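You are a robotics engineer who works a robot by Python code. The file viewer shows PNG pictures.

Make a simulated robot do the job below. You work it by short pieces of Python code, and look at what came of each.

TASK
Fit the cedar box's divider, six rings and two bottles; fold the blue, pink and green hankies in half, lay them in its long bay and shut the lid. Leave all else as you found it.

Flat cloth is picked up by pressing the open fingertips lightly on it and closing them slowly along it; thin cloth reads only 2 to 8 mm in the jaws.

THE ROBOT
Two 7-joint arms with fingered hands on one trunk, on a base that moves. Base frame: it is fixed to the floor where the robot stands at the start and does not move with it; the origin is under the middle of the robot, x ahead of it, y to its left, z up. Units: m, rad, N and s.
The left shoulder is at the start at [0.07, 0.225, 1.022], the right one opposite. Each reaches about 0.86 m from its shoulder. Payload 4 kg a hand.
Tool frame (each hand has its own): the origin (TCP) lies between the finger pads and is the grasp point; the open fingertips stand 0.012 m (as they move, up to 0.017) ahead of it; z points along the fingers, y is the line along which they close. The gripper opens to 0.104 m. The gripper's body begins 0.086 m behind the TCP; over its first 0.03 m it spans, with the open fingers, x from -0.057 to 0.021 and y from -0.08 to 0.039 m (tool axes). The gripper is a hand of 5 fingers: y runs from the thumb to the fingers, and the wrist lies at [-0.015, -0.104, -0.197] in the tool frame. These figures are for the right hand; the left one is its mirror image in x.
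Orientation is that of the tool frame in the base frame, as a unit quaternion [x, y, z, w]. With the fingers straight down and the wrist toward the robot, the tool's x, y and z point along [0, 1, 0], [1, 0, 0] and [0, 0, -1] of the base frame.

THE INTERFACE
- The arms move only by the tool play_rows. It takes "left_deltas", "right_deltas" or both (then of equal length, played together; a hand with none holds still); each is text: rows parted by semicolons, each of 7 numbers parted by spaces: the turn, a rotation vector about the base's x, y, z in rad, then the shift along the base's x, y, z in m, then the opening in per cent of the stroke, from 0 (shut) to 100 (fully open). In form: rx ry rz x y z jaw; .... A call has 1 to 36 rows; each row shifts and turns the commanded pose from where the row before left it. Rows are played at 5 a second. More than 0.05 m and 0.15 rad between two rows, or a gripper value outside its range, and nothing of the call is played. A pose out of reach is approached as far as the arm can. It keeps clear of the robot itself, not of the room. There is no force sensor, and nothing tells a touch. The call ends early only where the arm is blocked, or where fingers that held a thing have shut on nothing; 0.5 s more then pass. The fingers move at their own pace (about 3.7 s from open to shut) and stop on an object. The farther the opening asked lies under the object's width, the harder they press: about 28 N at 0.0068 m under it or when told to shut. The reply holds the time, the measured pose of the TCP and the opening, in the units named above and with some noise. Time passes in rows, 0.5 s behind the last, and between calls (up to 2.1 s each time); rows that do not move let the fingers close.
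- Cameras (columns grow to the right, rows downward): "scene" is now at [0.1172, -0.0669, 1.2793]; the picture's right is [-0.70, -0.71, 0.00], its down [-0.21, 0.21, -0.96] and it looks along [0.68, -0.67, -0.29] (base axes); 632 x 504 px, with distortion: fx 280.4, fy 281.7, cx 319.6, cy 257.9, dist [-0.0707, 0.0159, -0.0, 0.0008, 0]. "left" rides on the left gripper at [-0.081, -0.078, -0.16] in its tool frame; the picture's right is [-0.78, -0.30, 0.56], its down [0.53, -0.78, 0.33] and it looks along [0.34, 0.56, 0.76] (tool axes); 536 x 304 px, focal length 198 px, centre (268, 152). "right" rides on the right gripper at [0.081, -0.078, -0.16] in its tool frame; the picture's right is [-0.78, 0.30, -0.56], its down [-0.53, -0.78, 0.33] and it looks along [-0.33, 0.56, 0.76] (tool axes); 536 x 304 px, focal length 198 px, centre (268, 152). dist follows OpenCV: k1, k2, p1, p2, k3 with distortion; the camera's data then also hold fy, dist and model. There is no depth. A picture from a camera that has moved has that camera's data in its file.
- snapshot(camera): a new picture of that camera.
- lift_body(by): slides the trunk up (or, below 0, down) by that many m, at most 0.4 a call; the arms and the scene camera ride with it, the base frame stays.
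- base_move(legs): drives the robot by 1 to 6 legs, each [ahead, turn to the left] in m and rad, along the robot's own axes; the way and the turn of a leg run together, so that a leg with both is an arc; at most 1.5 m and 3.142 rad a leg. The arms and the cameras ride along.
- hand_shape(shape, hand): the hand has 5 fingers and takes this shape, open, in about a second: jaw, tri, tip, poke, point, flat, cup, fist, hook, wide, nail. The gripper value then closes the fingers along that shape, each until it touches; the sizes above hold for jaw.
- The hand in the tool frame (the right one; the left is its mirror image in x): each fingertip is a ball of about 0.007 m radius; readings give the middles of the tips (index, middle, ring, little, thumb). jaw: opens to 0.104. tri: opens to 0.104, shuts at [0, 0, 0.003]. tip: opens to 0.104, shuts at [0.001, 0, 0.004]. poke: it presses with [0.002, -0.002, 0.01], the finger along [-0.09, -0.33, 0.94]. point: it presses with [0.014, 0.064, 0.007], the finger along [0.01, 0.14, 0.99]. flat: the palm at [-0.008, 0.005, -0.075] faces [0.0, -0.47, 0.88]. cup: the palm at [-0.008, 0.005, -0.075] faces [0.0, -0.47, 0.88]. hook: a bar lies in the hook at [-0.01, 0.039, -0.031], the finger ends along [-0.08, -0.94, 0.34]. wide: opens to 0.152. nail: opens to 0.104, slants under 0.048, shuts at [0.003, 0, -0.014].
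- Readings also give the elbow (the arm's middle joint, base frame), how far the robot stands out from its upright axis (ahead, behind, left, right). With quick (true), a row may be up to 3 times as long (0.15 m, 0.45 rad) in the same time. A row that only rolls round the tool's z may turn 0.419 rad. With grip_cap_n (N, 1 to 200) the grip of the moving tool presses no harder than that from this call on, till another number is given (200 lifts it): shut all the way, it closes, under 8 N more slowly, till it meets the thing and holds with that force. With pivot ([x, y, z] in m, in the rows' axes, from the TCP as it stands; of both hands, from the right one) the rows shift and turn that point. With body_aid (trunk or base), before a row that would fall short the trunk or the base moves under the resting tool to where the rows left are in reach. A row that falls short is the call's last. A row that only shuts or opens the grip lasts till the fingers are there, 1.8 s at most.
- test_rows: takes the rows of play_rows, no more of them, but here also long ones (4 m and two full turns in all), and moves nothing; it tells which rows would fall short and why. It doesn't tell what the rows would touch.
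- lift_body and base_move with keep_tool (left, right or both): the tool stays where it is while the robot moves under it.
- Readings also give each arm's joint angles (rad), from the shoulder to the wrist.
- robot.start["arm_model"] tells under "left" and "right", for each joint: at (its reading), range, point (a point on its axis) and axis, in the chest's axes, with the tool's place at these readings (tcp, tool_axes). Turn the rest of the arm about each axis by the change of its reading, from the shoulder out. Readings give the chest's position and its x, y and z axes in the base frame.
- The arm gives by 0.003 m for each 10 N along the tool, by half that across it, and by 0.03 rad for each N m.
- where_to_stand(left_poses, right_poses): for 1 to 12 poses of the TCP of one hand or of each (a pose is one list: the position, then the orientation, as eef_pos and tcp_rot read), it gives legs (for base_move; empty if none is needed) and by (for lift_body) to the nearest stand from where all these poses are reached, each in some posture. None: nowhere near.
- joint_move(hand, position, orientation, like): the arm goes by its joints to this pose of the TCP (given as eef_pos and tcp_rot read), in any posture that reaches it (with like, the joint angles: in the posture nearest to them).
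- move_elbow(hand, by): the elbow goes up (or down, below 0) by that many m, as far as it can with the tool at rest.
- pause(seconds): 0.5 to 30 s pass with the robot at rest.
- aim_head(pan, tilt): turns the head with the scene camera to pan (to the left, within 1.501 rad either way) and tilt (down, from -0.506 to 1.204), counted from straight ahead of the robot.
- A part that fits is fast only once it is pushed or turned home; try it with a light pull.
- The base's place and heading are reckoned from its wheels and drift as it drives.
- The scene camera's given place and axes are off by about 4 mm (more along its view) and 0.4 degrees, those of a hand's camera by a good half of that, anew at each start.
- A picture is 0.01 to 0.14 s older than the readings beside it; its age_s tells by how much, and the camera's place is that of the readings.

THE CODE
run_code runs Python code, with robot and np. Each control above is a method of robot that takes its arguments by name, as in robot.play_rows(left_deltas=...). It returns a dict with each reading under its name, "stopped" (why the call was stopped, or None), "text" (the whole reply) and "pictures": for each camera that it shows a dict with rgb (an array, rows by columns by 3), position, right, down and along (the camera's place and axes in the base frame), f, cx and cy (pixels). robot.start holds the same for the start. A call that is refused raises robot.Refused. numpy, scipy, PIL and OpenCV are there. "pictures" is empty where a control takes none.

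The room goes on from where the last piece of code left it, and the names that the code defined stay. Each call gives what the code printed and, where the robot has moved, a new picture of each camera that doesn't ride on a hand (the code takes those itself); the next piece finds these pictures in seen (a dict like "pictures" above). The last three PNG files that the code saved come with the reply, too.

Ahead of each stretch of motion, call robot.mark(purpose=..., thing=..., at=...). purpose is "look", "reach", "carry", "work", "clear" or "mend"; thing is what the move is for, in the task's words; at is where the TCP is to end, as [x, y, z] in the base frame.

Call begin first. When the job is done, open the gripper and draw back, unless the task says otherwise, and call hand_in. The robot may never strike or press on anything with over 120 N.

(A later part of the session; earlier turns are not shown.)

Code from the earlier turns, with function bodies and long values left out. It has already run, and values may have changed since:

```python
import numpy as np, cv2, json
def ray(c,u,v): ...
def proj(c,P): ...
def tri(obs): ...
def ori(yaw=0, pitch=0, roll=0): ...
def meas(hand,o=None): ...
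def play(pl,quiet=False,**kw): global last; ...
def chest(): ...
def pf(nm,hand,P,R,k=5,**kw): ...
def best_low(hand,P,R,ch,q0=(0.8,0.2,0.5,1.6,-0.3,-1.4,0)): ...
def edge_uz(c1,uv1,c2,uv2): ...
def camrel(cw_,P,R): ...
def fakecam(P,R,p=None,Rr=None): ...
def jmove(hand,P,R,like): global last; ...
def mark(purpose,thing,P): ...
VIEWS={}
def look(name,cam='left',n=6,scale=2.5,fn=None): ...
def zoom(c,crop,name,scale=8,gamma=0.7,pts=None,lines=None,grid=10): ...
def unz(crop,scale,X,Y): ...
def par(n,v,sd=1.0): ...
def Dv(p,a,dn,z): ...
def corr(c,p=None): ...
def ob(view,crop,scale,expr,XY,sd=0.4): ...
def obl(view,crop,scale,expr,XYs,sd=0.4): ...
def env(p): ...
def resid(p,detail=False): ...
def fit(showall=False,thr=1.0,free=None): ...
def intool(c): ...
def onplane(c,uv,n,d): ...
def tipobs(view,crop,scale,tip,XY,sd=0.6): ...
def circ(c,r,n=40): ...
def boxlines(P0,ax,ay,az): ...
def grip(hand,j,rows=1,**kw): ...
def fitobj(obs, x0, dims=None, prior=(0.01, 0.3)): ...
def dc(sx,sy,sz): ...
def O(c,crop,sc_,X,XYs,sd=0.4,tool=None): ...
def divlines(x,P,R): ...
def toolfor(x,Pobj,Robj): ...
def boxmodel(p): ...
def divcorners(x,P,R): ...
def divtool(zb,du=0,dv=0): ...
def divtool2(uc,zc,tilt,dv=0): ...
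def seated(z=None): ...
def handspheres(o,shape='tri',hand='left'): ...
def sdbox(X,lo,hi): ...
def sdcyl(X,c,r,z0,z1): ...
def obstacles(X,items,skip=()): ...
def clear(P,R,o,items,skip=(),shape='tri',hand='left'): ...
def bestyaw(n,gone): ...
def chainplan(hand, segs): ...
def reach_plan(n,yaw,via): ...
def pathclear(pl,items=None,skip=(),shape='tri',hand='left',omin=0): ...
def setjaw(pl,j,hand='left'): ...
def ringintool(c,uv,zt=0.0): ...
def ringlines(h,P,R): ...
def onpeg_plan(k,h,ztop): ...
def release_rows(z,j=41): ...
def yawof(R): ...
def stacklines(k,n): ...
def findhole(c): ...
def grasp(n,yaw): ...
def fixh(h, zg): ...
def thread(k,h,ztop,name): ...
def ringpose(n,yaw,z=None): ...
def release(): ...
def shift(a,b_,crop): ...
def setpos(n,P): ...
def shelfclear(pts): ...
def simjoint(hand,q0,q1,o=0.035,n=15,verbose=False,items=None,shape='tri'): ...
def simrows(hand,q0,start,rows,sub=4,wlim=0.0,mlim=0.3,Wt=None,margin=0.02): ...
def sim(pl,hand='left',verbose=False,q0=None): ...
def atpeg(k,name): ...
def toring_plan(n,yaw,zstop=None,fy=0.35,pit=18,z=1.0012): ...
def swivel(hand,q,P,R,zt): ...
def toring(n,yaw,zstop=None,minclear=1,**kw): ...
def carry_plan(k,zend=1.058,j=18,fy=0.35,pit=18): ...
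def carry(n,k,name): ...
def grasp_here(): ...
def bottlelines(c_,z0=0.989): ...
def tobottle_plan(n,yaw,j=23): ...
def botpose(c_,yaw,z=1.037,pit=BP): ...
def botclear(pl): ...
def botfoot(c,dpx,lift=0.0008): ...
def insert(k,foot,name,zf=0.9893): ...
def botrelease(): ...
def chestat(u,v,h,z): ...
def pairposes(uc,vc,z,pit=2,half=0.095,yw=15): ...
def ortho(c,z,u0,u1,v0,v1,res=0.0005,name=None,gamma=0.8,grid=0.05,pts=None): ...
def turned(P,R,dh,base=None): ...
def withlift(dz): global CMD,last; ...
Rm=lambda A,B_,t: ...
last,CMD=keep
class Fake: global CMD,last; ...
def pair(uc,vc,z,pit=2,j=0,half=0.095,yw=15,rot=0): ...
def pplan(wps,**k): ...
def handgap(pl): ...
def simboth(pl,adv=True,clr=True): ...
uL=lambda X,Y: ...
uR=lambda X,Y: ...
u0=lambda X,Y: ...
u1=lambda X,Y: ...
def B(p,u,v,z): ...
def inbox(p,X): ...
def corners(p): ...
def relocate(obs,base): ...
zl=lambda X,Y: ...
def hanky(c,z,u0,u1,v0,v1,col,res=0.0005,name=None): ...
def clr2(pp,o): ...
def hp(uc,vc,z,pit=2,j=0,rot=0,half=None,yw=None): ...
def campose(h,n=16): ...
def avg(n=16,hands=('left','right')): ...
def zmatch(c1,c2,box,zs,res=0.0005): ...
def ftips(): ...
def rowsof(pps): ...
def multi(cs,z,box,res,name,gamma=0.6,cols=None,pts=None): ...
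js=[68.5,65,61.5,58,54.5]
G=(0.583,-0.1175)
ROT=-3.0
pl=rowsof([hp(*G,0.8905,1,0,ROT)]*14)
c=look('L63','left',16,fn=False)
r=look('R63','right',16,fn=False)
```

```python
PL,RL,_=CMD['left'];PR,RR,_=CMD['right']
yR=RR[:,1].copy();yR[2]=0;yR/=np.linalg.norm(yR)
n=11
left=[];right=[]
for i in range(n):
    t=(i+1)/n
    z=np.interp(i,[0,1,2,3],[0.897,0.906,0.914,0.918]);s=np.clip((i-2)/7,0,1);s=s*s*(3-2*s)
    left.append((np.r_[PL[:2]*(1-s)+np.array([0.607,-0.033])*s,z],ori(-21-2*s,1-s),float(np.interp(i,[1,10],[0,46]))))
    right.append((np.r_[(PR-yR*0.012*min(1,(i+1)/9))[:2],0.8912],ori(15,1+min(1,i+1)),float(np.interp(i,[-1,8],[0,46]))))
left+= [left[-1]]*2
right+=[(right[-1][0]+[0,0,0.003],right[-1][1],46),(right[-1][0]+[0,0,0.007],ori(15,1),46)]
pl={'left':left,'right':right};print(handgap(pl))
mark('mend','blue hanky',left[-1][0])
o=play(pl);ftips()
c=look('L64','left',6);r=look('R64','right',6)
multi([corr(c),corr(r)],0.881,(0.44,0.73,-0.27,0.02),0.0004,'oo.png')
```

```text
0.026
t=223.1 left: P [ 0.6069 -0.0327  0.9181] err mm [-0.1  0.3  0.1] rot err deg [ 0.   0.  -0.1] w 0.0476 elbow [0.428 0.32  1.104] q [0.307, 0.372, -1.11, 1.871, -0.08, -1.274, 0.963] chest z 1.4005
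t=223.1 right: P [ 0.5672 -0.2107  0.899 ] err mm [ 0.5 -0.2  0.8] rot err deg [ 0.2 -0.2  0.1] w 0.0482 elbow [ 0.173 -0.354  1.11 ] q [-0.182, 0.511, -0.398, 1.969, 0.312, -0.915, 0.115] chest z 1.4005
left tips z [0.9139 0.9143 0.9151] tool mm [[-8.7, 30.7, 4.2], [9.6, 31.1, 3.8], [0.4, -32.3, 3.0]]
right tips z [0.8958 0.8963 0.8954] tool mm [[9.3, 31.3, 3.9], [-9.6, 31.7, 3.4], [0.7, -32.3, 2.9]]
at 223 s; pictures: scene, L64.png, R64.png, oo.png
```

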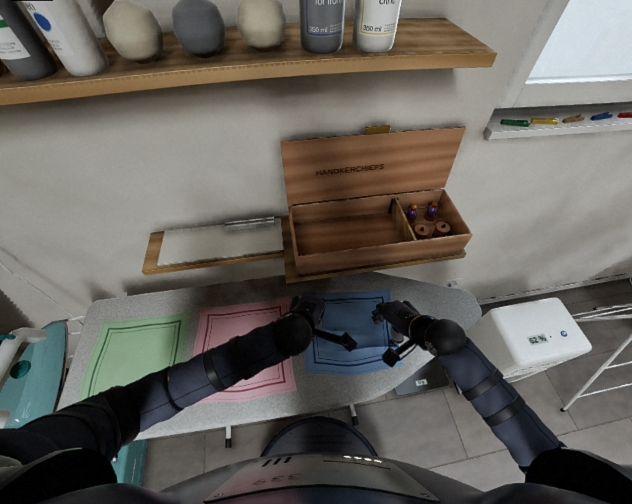

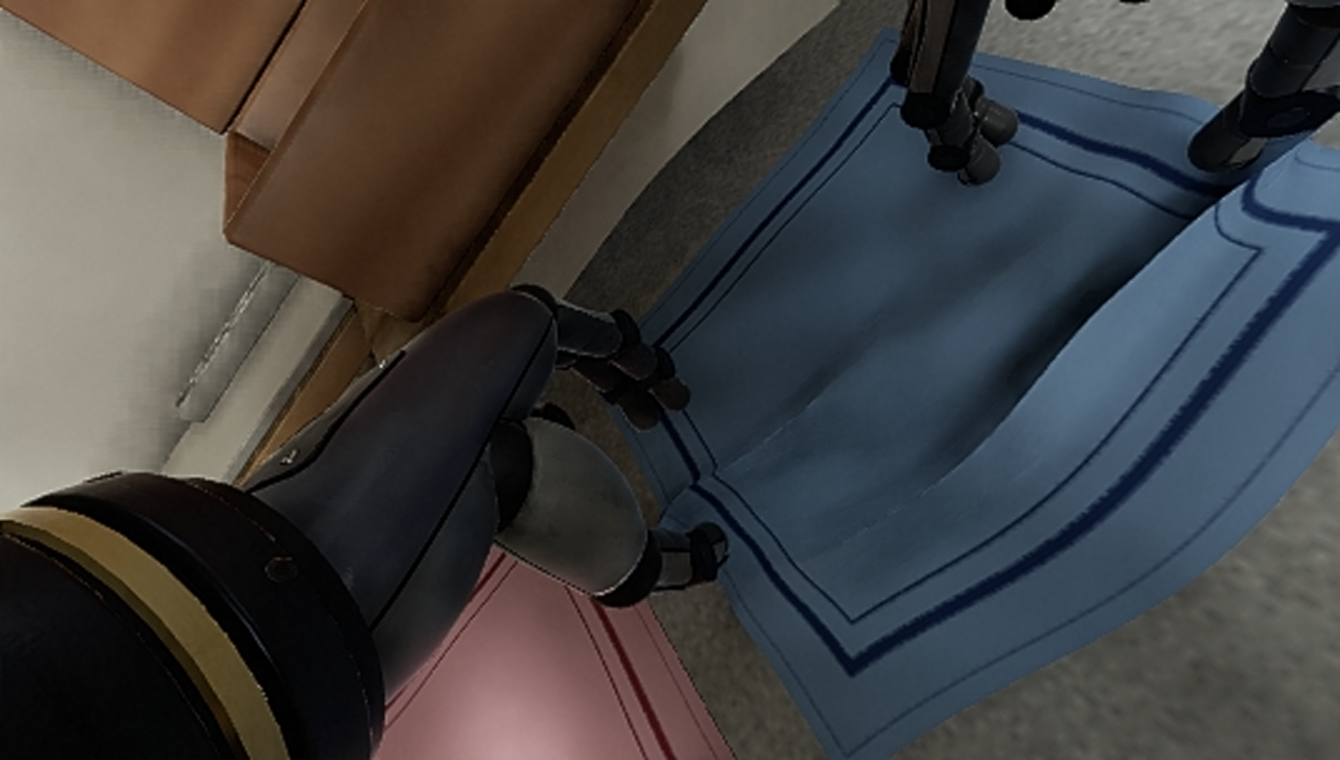

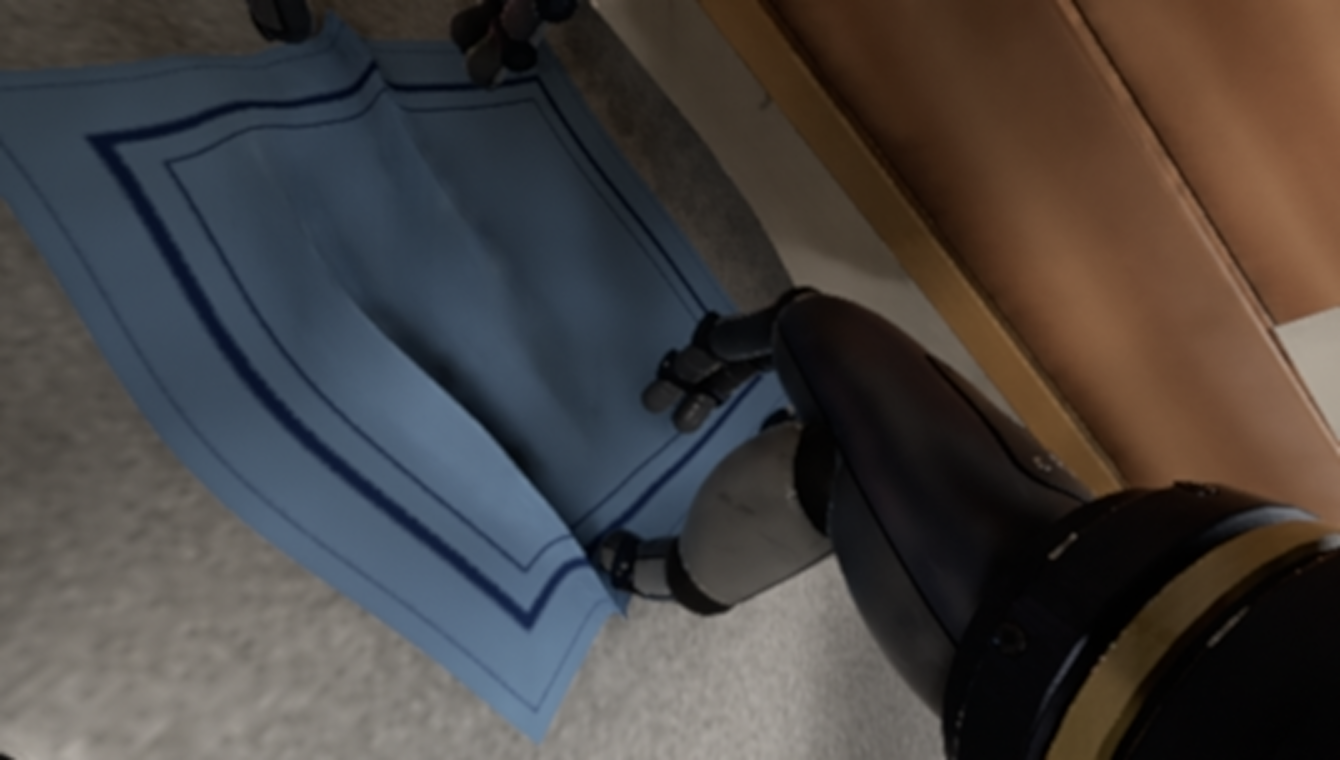

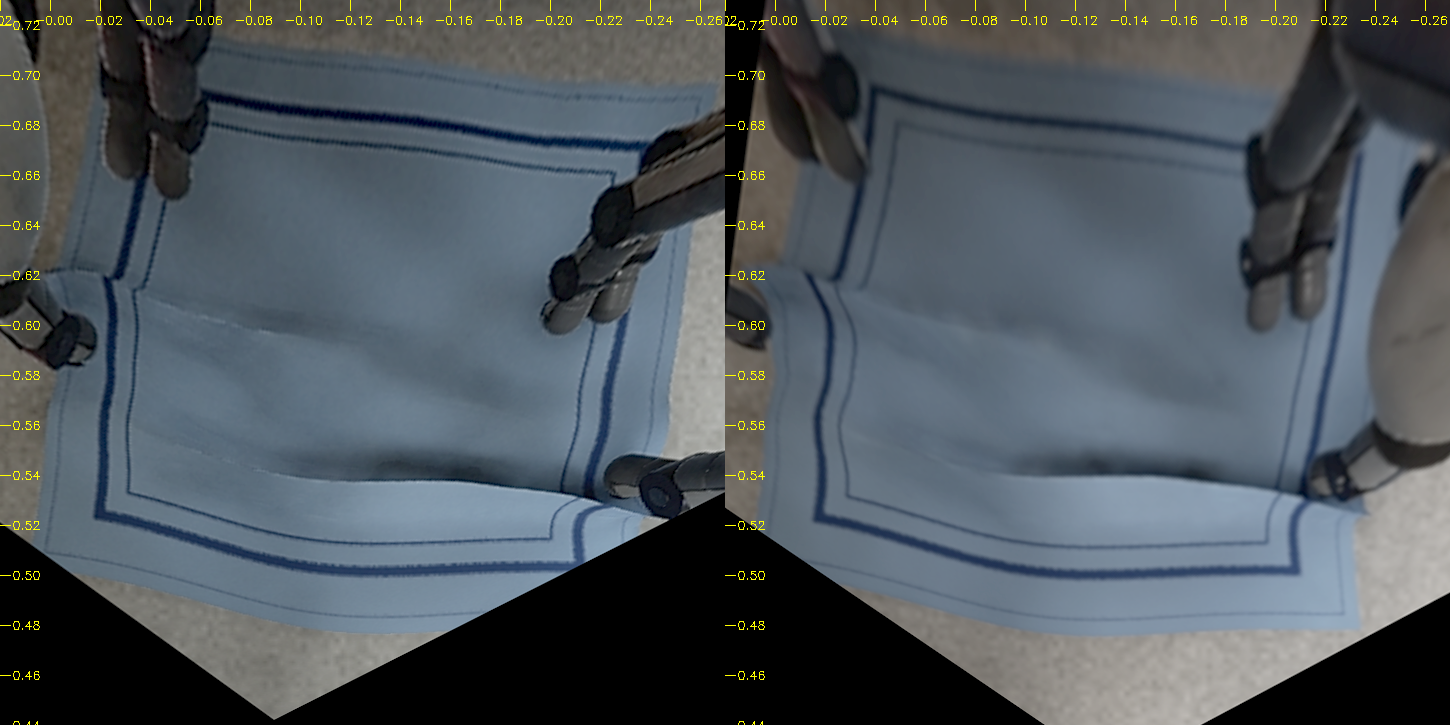

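```python
GL=np.array([0.607,-0.034]);GR=np.array([0.5748,-0.212])
def two(z,j,pit=0,zl=None): return {'left':(np.r_[GL,z if zl is None else zl],ori(-24,pit),j),'right':(np.r_[GR,z],ori(11,pit),j)}
seq=[two(0.898,46,0,0.908),two(0.896,46,0,0.899),two(0.8925,46,0,0.8932),two(0.8897,46),two(0.8897,46),two(0.8898,0)]+[two(0.8898,0)]*5+[two(0.8902,0)]*5
pl=rowsof(seq);print(handgap(pl))
mark('work','blue hanky',pl['left'][-1][0])
o=play(pl,grip_cap_n=5);ftips()
c=look('L65','left',8);r=look('R65','right',8)
multi([corr(c),corr(r)],0.881,(0.44,0.73,-0.27,0.02),0.0004,'oo.png')
```

```text
0.022
t=228.7 left: P [ 0.6076 -0.0355  0.8931] err mm [ 0.6 -1.5  2.9] rot err deg [-0.3 -0.1  0. ] w 0.0 elbow [0.427 0.319 1.103] q [0.304, 0.367, -1.136, 1.791, -0.098, -1.185, 0.983] chest z 1.4009
t=228.7 right: P [ 0.5747 -0.211   0.892 ] err mm [-0.1  1.   1.8] rot err deg [ 0.2 -0.3  0.1] w 0.0 elbow [ 0.178 -0.338  1.102] q [-0.169, 0.456, -0.387, 1.934, 0.25, -0.941, 0.161] chest z 1.4009
left tips z [0.8887 0.8877 0.8888] tool mm [[-8.8, 2.7, 4.5], [9.0, 2.3, 5.4], [-0.5, -10.3, 4.3]]
right tips z [0.8877 0.8874 0.8889] tool mm [[8.8, -0.2, 4.3], [-8.9, -0.8, 4.6], [0.6, -17.0, 3.0]]
at 229 s; pictures: scene, L65.png, R65.png, oo.png
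```

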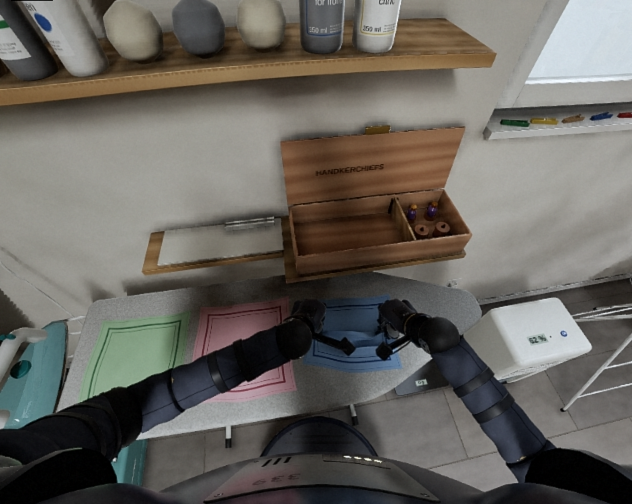

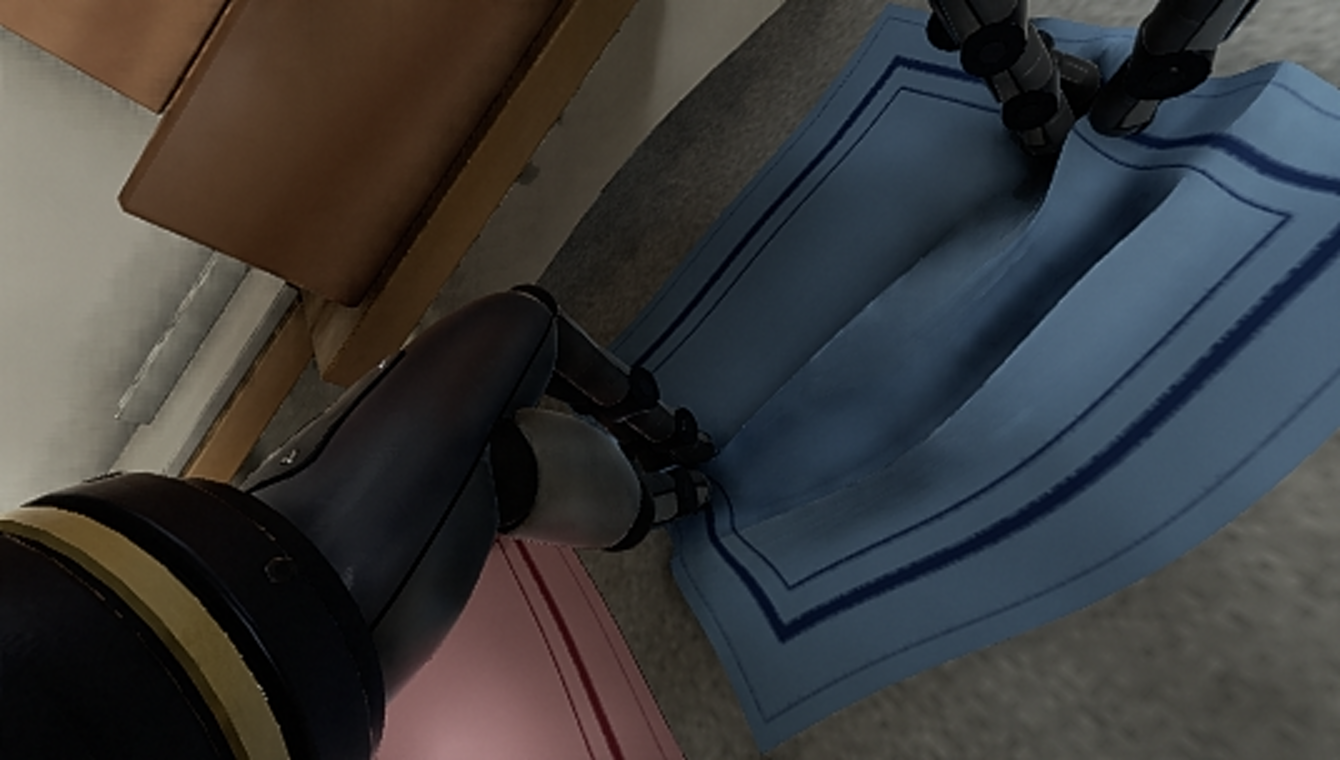

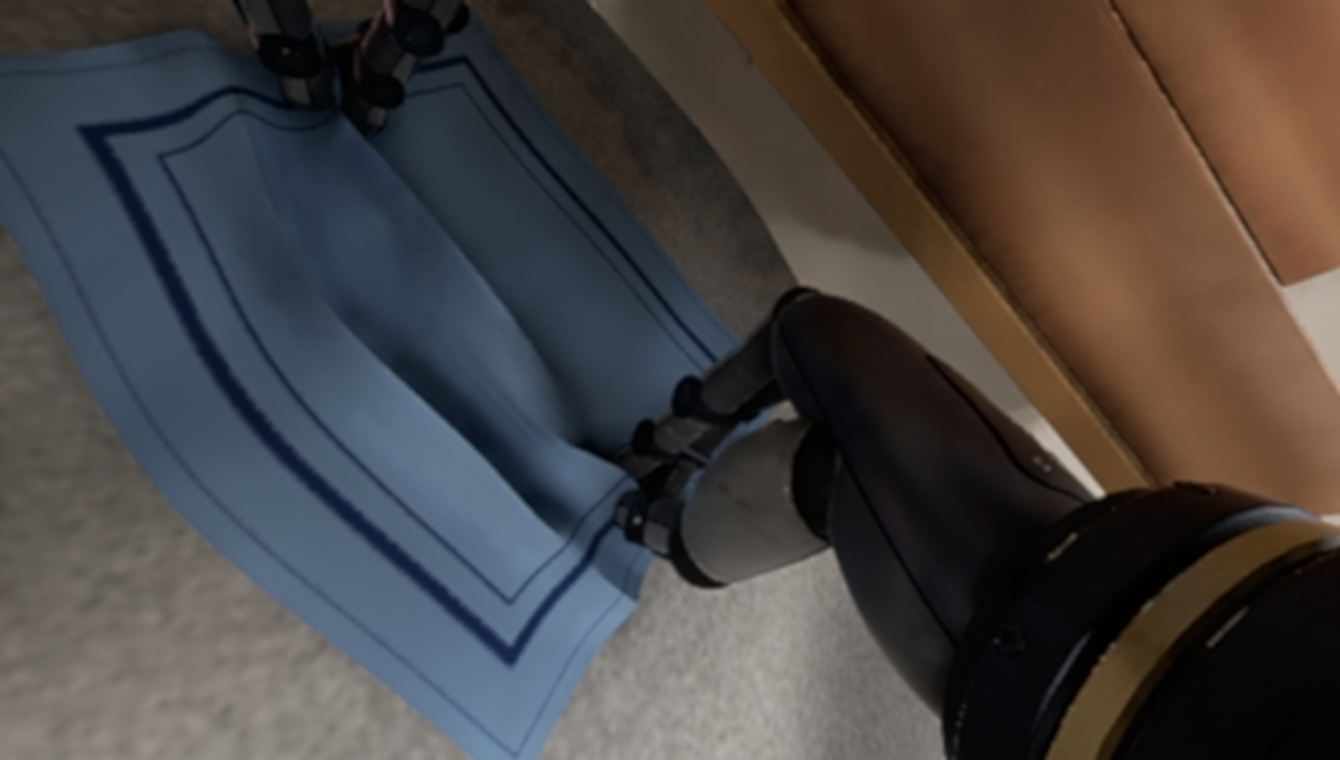

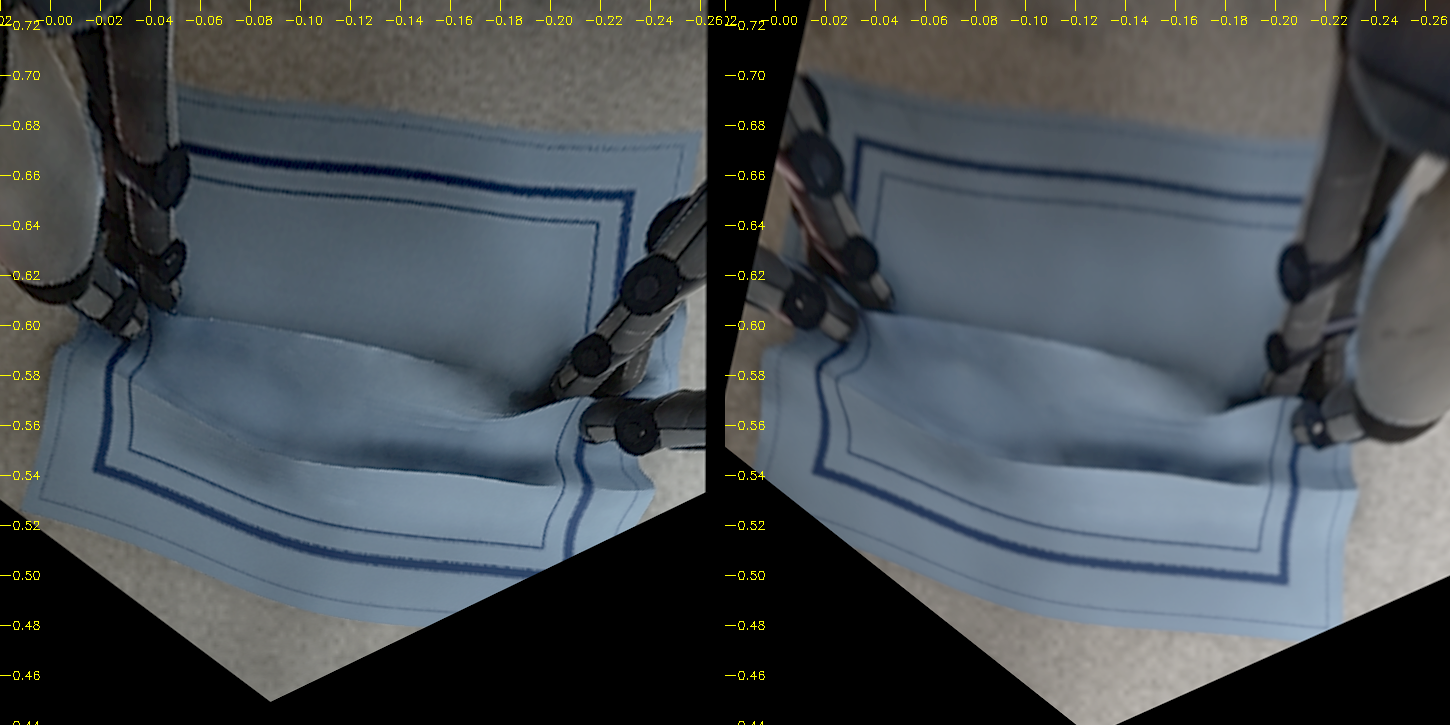

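```python
C0=(GL+GR)/2;HALF=0.09
wps=[two(0.91,0),hp(C0[0],C0[1]-0.003,0.96,3,0,-8),hp(0.605,-0.14,1.03,10,0,-2)]
pl=pplan(wps,v=0.022,acc=0.005,vend=0.008);print(len(pl['left']),handgap(pl));sim(pl,'left');sim(pl,'right')
mark('work','blue hanky',pl['left'][-1][0])
o=play(pl,grip_cap_n=7);ftips()
c=look('L66','left',8);r=look('R66','right',8);s=look('S66','scene',8,fn=False);zoom(s,(270,230,450,400),'z1.png',6,0.7);
```

```text
10 0.022
sim left: end q [ 0.36  0.32 -1.12  2.13 -0.21 -1.53  0.98] elbow [0.44 0.3  1.11] zmax 1.11 zmin 1.10 err 0.0001 margin 0.38 (j4 row 9) shelf 0.309 dq 0.06
sim right: end q [-0.1   0.61 -0.26  2.23  0.49 -1.07  0.13] elbow [ 0.19 -0.39  1.13] zmax 1.13 zmin 1.10 err 0.0001 margin 0.29 (j4 row 9) shelf 0.317 dq 0.06
t=231.2 left: P [ 0.6081 -0.05    1.0304] err mm [-0.   0.   0.4] rot err deg [0.2 0.2 0.2] w 0.0 elbow [0.441 0.3   1.104] q [0.353, 0.318, -1.107, 2.131, -0.215, -1.532, 0.972] chest z 1.4008
t=231.2 right: P [ 0.6024 -0.2293  1.0303] err mm [0.6 0.7 0.3] rot err deg [ 0.1 -0.5 -0.3] w 0.0 elbow [ 0.193 -0.389  1.128] q [-0.105, 0.614, -0.258, 2.231, 0.476, -1.056, 0.141] chest z 1.4008
left tips z [1.027  1.0255 1.025 ] tool mm [[-10.8, 3.0, 3.9], [9.0, 2.3, 5.4], [-0.7, -9.0, 3.9]]
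right tips z [1.0272 1.0265 1.0258] tool mm [[8.7, -1.1, 2.9], [-8.9, -3.2, 3.3], [0.2, -13.6, 2.1]]
at 232 s; pictures: scene, L66.png, R66.png, z1.png
```

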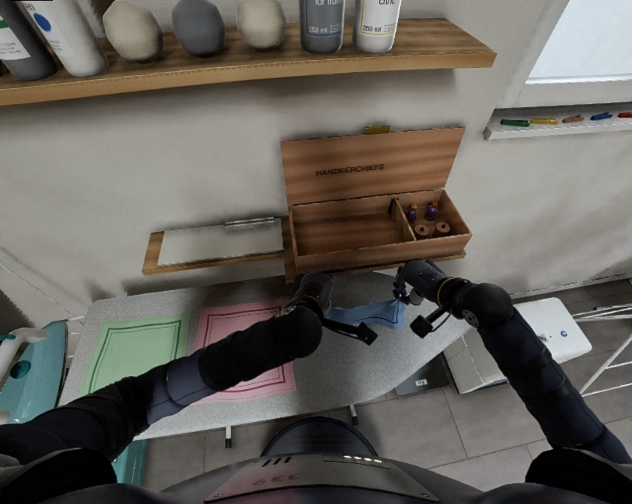

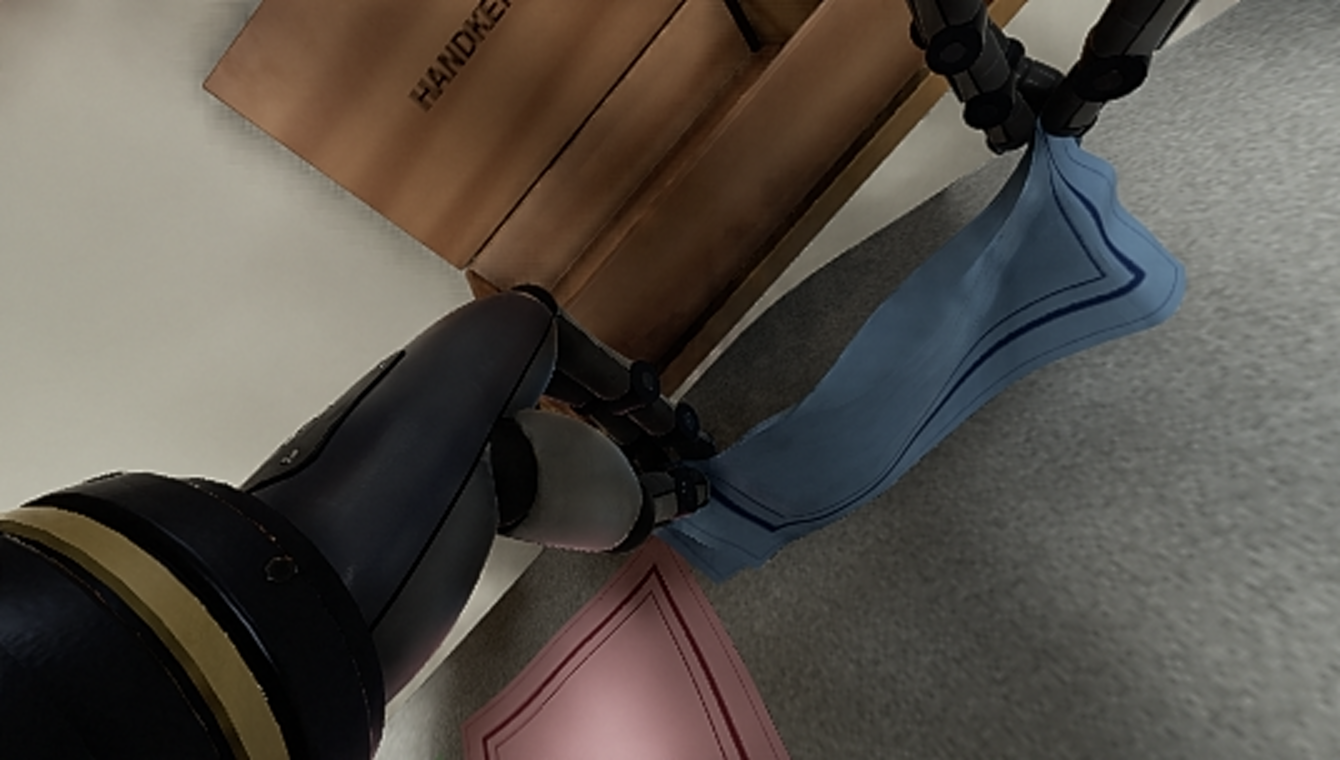

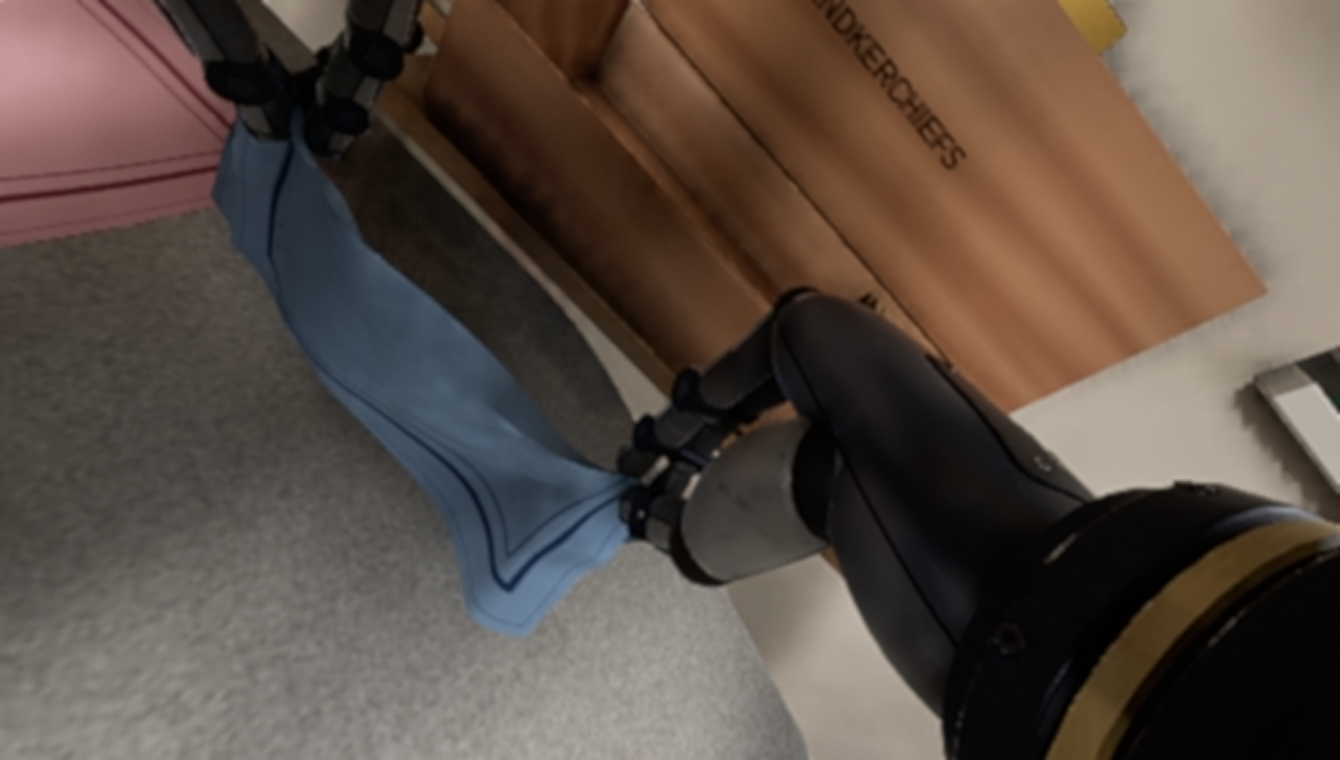

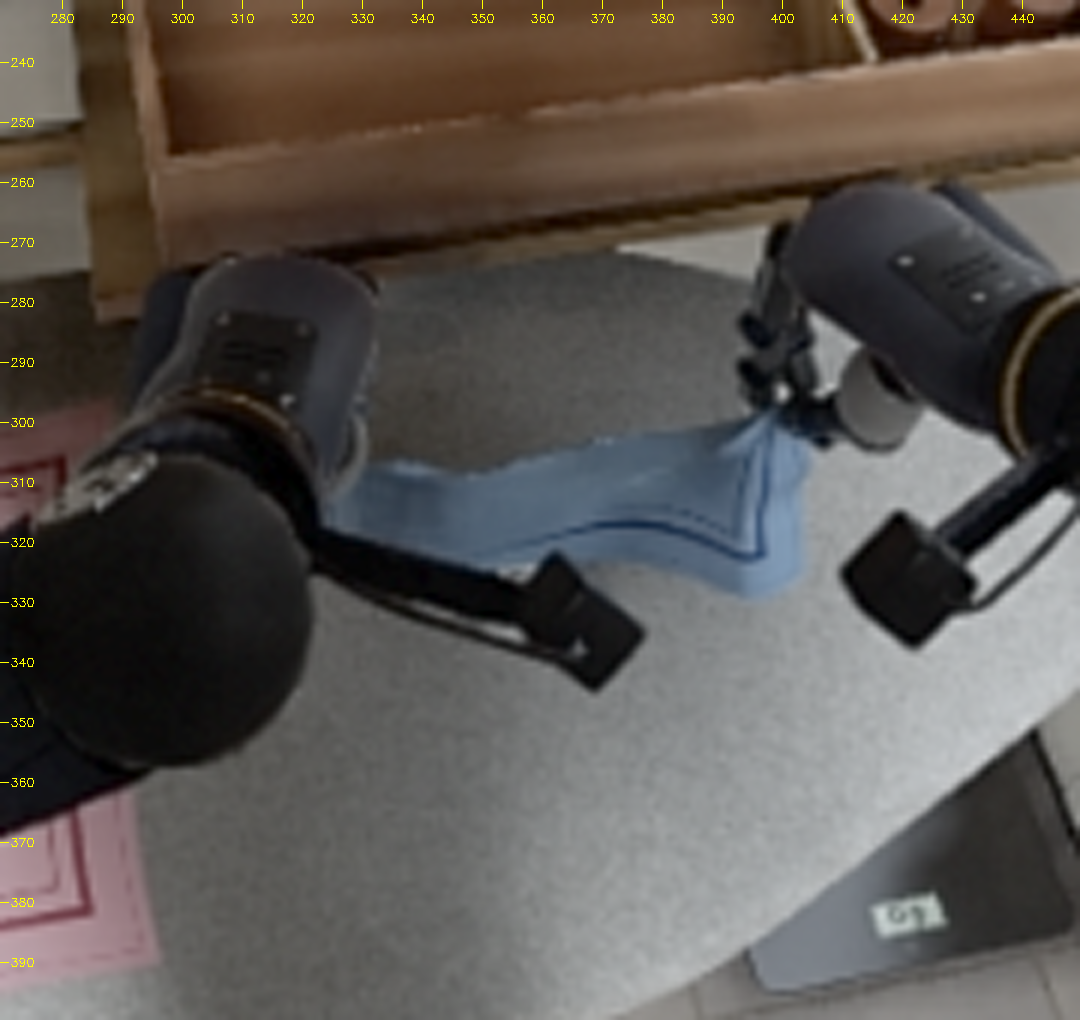

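```python
L=corr(VIEWS['L66']);Rr=corr(VIEWS['R66']);S=corr(VIEWS['S66'])
f25=lambda c,X,Y:(c,(X+.5)/2.5-.5,(Y+.5)/2.5-.5)
fs=lambda X,Y:(S,*unz((270,230),6,X,Y))
print('thick R corner',tri([f25(L,1141,276),f25(Rr,507,588),fs(762,553)]))
print('thin R corner',tri([f25(L,1105,276),f25(Rr,508,555)]))
print('thick L corner',tri([f25(L,778,528),f25(Rr,274,285)]))
print('pinch R top',tri([f25(L,1040,125),fs(775,405)]))
zoom(L,(250,150,420,250),'z1.png',7,0.55);zoom(L,(370,30,490,160),'z2.png',8,0.55);zoom(Rr,(70,20,270,270),'z3.png',4.5,0.55);
```

```text
thick R corner (array([ 0.56  , -0.2229,  0.9639]), [0.0008, 0.0013, 0.0019])
thin R corner (array([ 0.5653, -0.2122,  0.9734]), [0.0002, 0.0002])
thick L corner (array([ 0.6113, -0.0474,  0.9274]), [0.0041, 0.0041])
pinch R top (array([ 0.5937, -0.2258,  1.0274]), [0.0001, 0.0001])
at 232 s; pictures: z1.png, z2.png, z3.png
```

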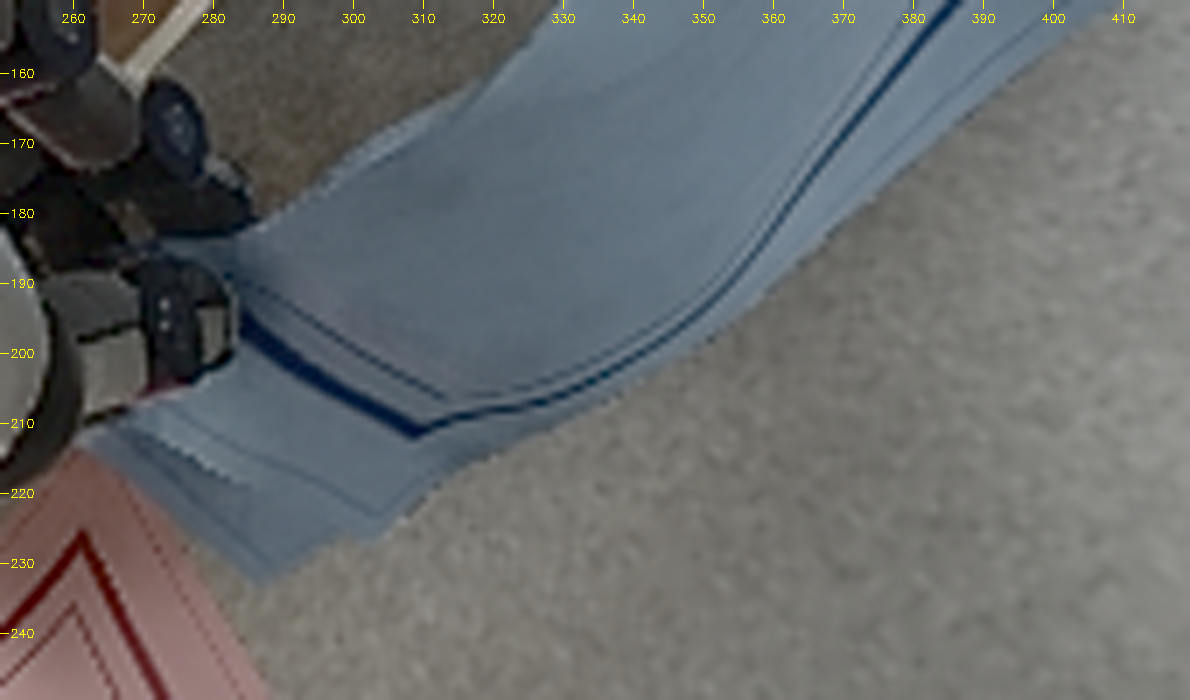

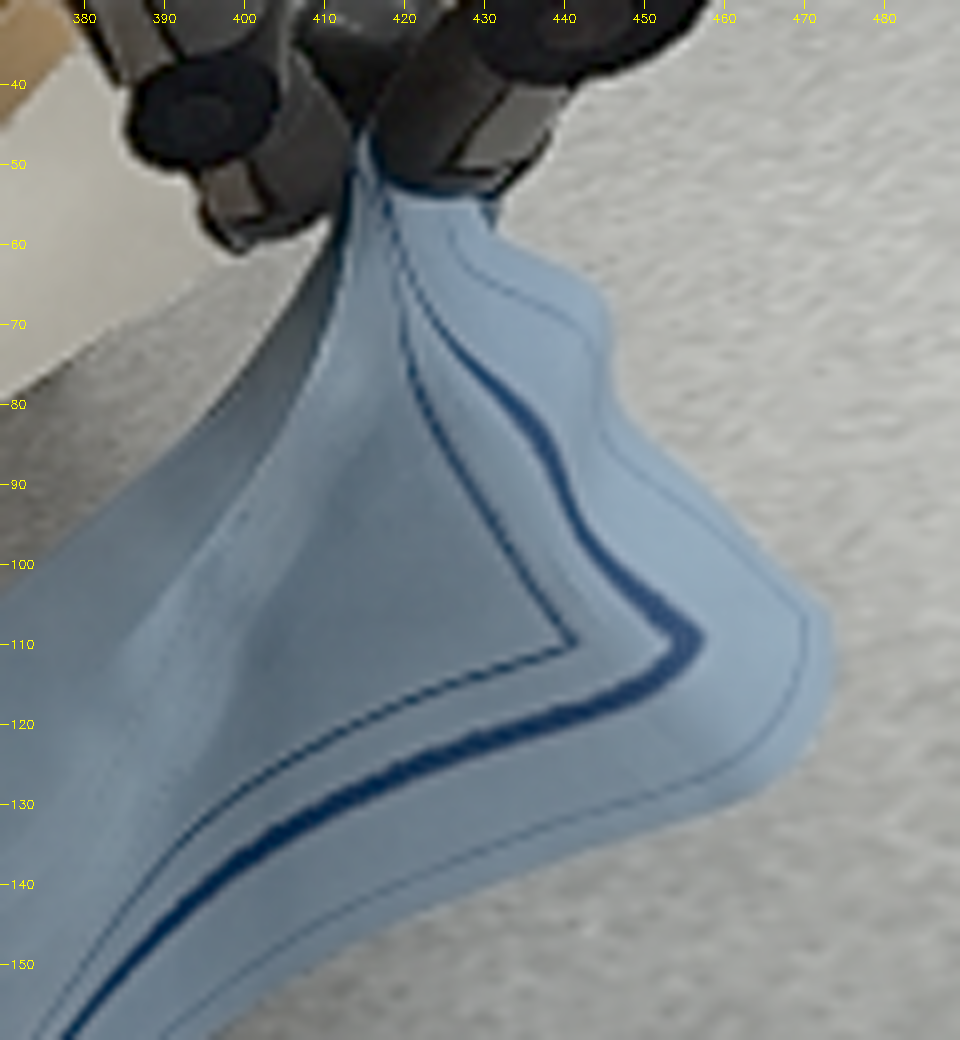

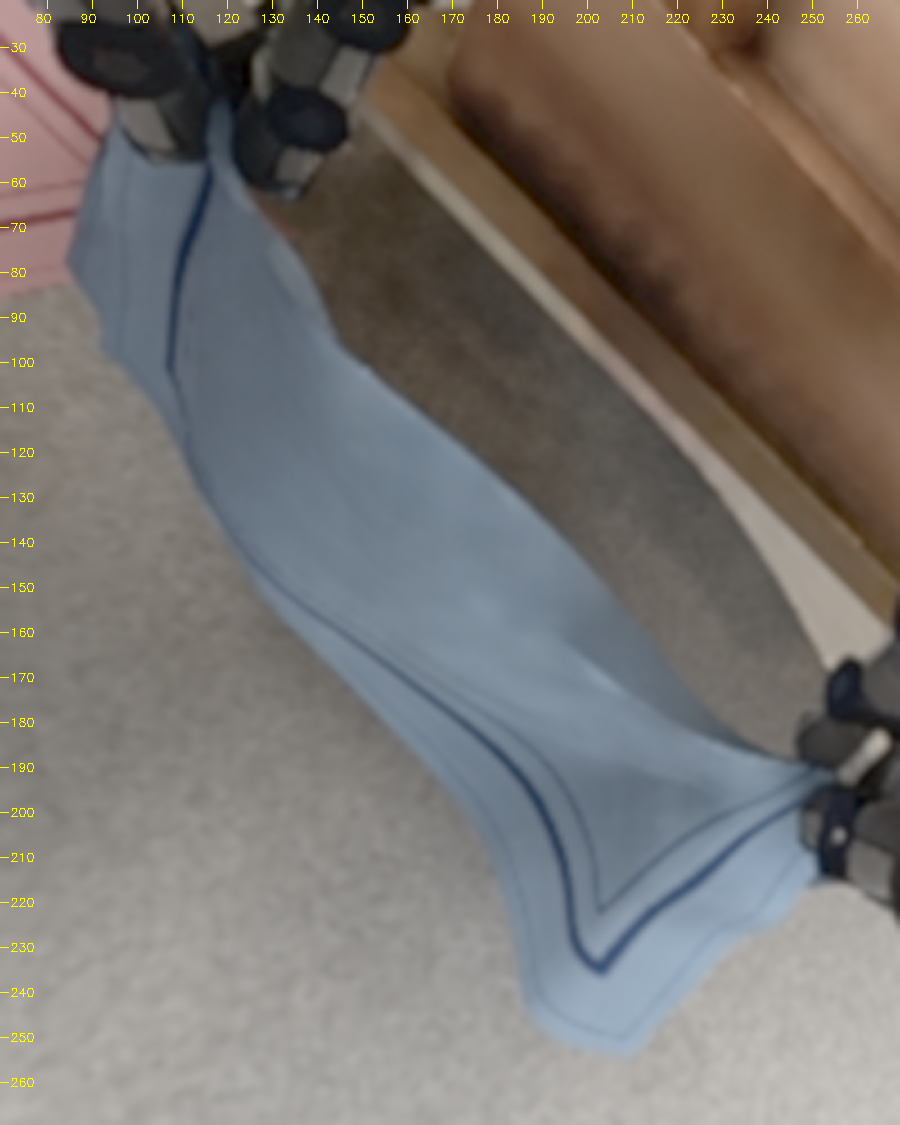

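```python
zL=lambda X,Y:(L,*unz((250,150),7,X,Y));zR=lambda X,Y:(Rr,*unz((70,20),4.5,X,Y));zL2=lambda X,Y:(L,*unz((370,30),8,X,Y))
print('thick L corner',tri([zL(415,433),zR(171,368)]))
print('near L outer corner',tri([zL(377,537),zR(102,350)]))
print('pinch L',meas('left')[0])
print('near R outer corner',tri([zL2(790,780),zR(632,1055)]),tri([zL2(790,780),zR(535,1015)]))
# where along its ray could the far left corner be
o_,r_=ray(*zL(255,583))
for d in (0.24,0.26,0.28,0.30): print(d,o_+r_*d,np.linalg.norm(o_+r_*d-meas('left')[0]),proj(Rr,o_+r_*d))
```

```text
thick L corner (array([ 0.6026, -0.0493,  0.9537]), [0.0003, 0.0003])
near L outer corner (array([ 0.6041, -0.0275,  0.9348]), [0.0004, 0.0004])
pinch L [ 0.6081 -0.05    1.0304]
near R outer corner (array([ 0.577 , -0.2652,  0.8677]), [0.0055, 0.0055]) (array([ 0.5488, -0.22  ,  0.9458]), [0.0006, 0.0006])
0.24 [ 0.5925 -0.018   0.9764] 0.06471044904921261 [[73.0583 65.8157]]
0.26 [ 0.6019 -0.0118  0.9598] 0.0804992100011457 [[78.839  71.2995]]
0.28 [ 0.6113 -0.0056  0.9433] 0.09784070423635752 [[83.749  75.9574]]
0.3 [0.6206 0.0006 0.9267] 0.1160408721103224 [[87.9714 79.9628]]
at 232 s; pictures: none, as the robot has not moved
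```

```python
pts=[[0.60,-0.255,z] for z in (0.92,0.90,0.885)]+[[0.62,-0.24,z] for z in (0.92,0.885)]+[[0.61,-0.15,z] for z in (0.91,0.89)]
zoom(L,(300,20,500,200),'z1.png',5.5,0.55,pts=pts);zoom(Rr,(120,120,300,280),'z2.png',6,0.55,pts=pts);zoom(S,(320,270,430,350),'z3.png',10,0.7,pts=pts);
```

```text
at 232 s; pictures: z1.png, z2.png, z3.png
```

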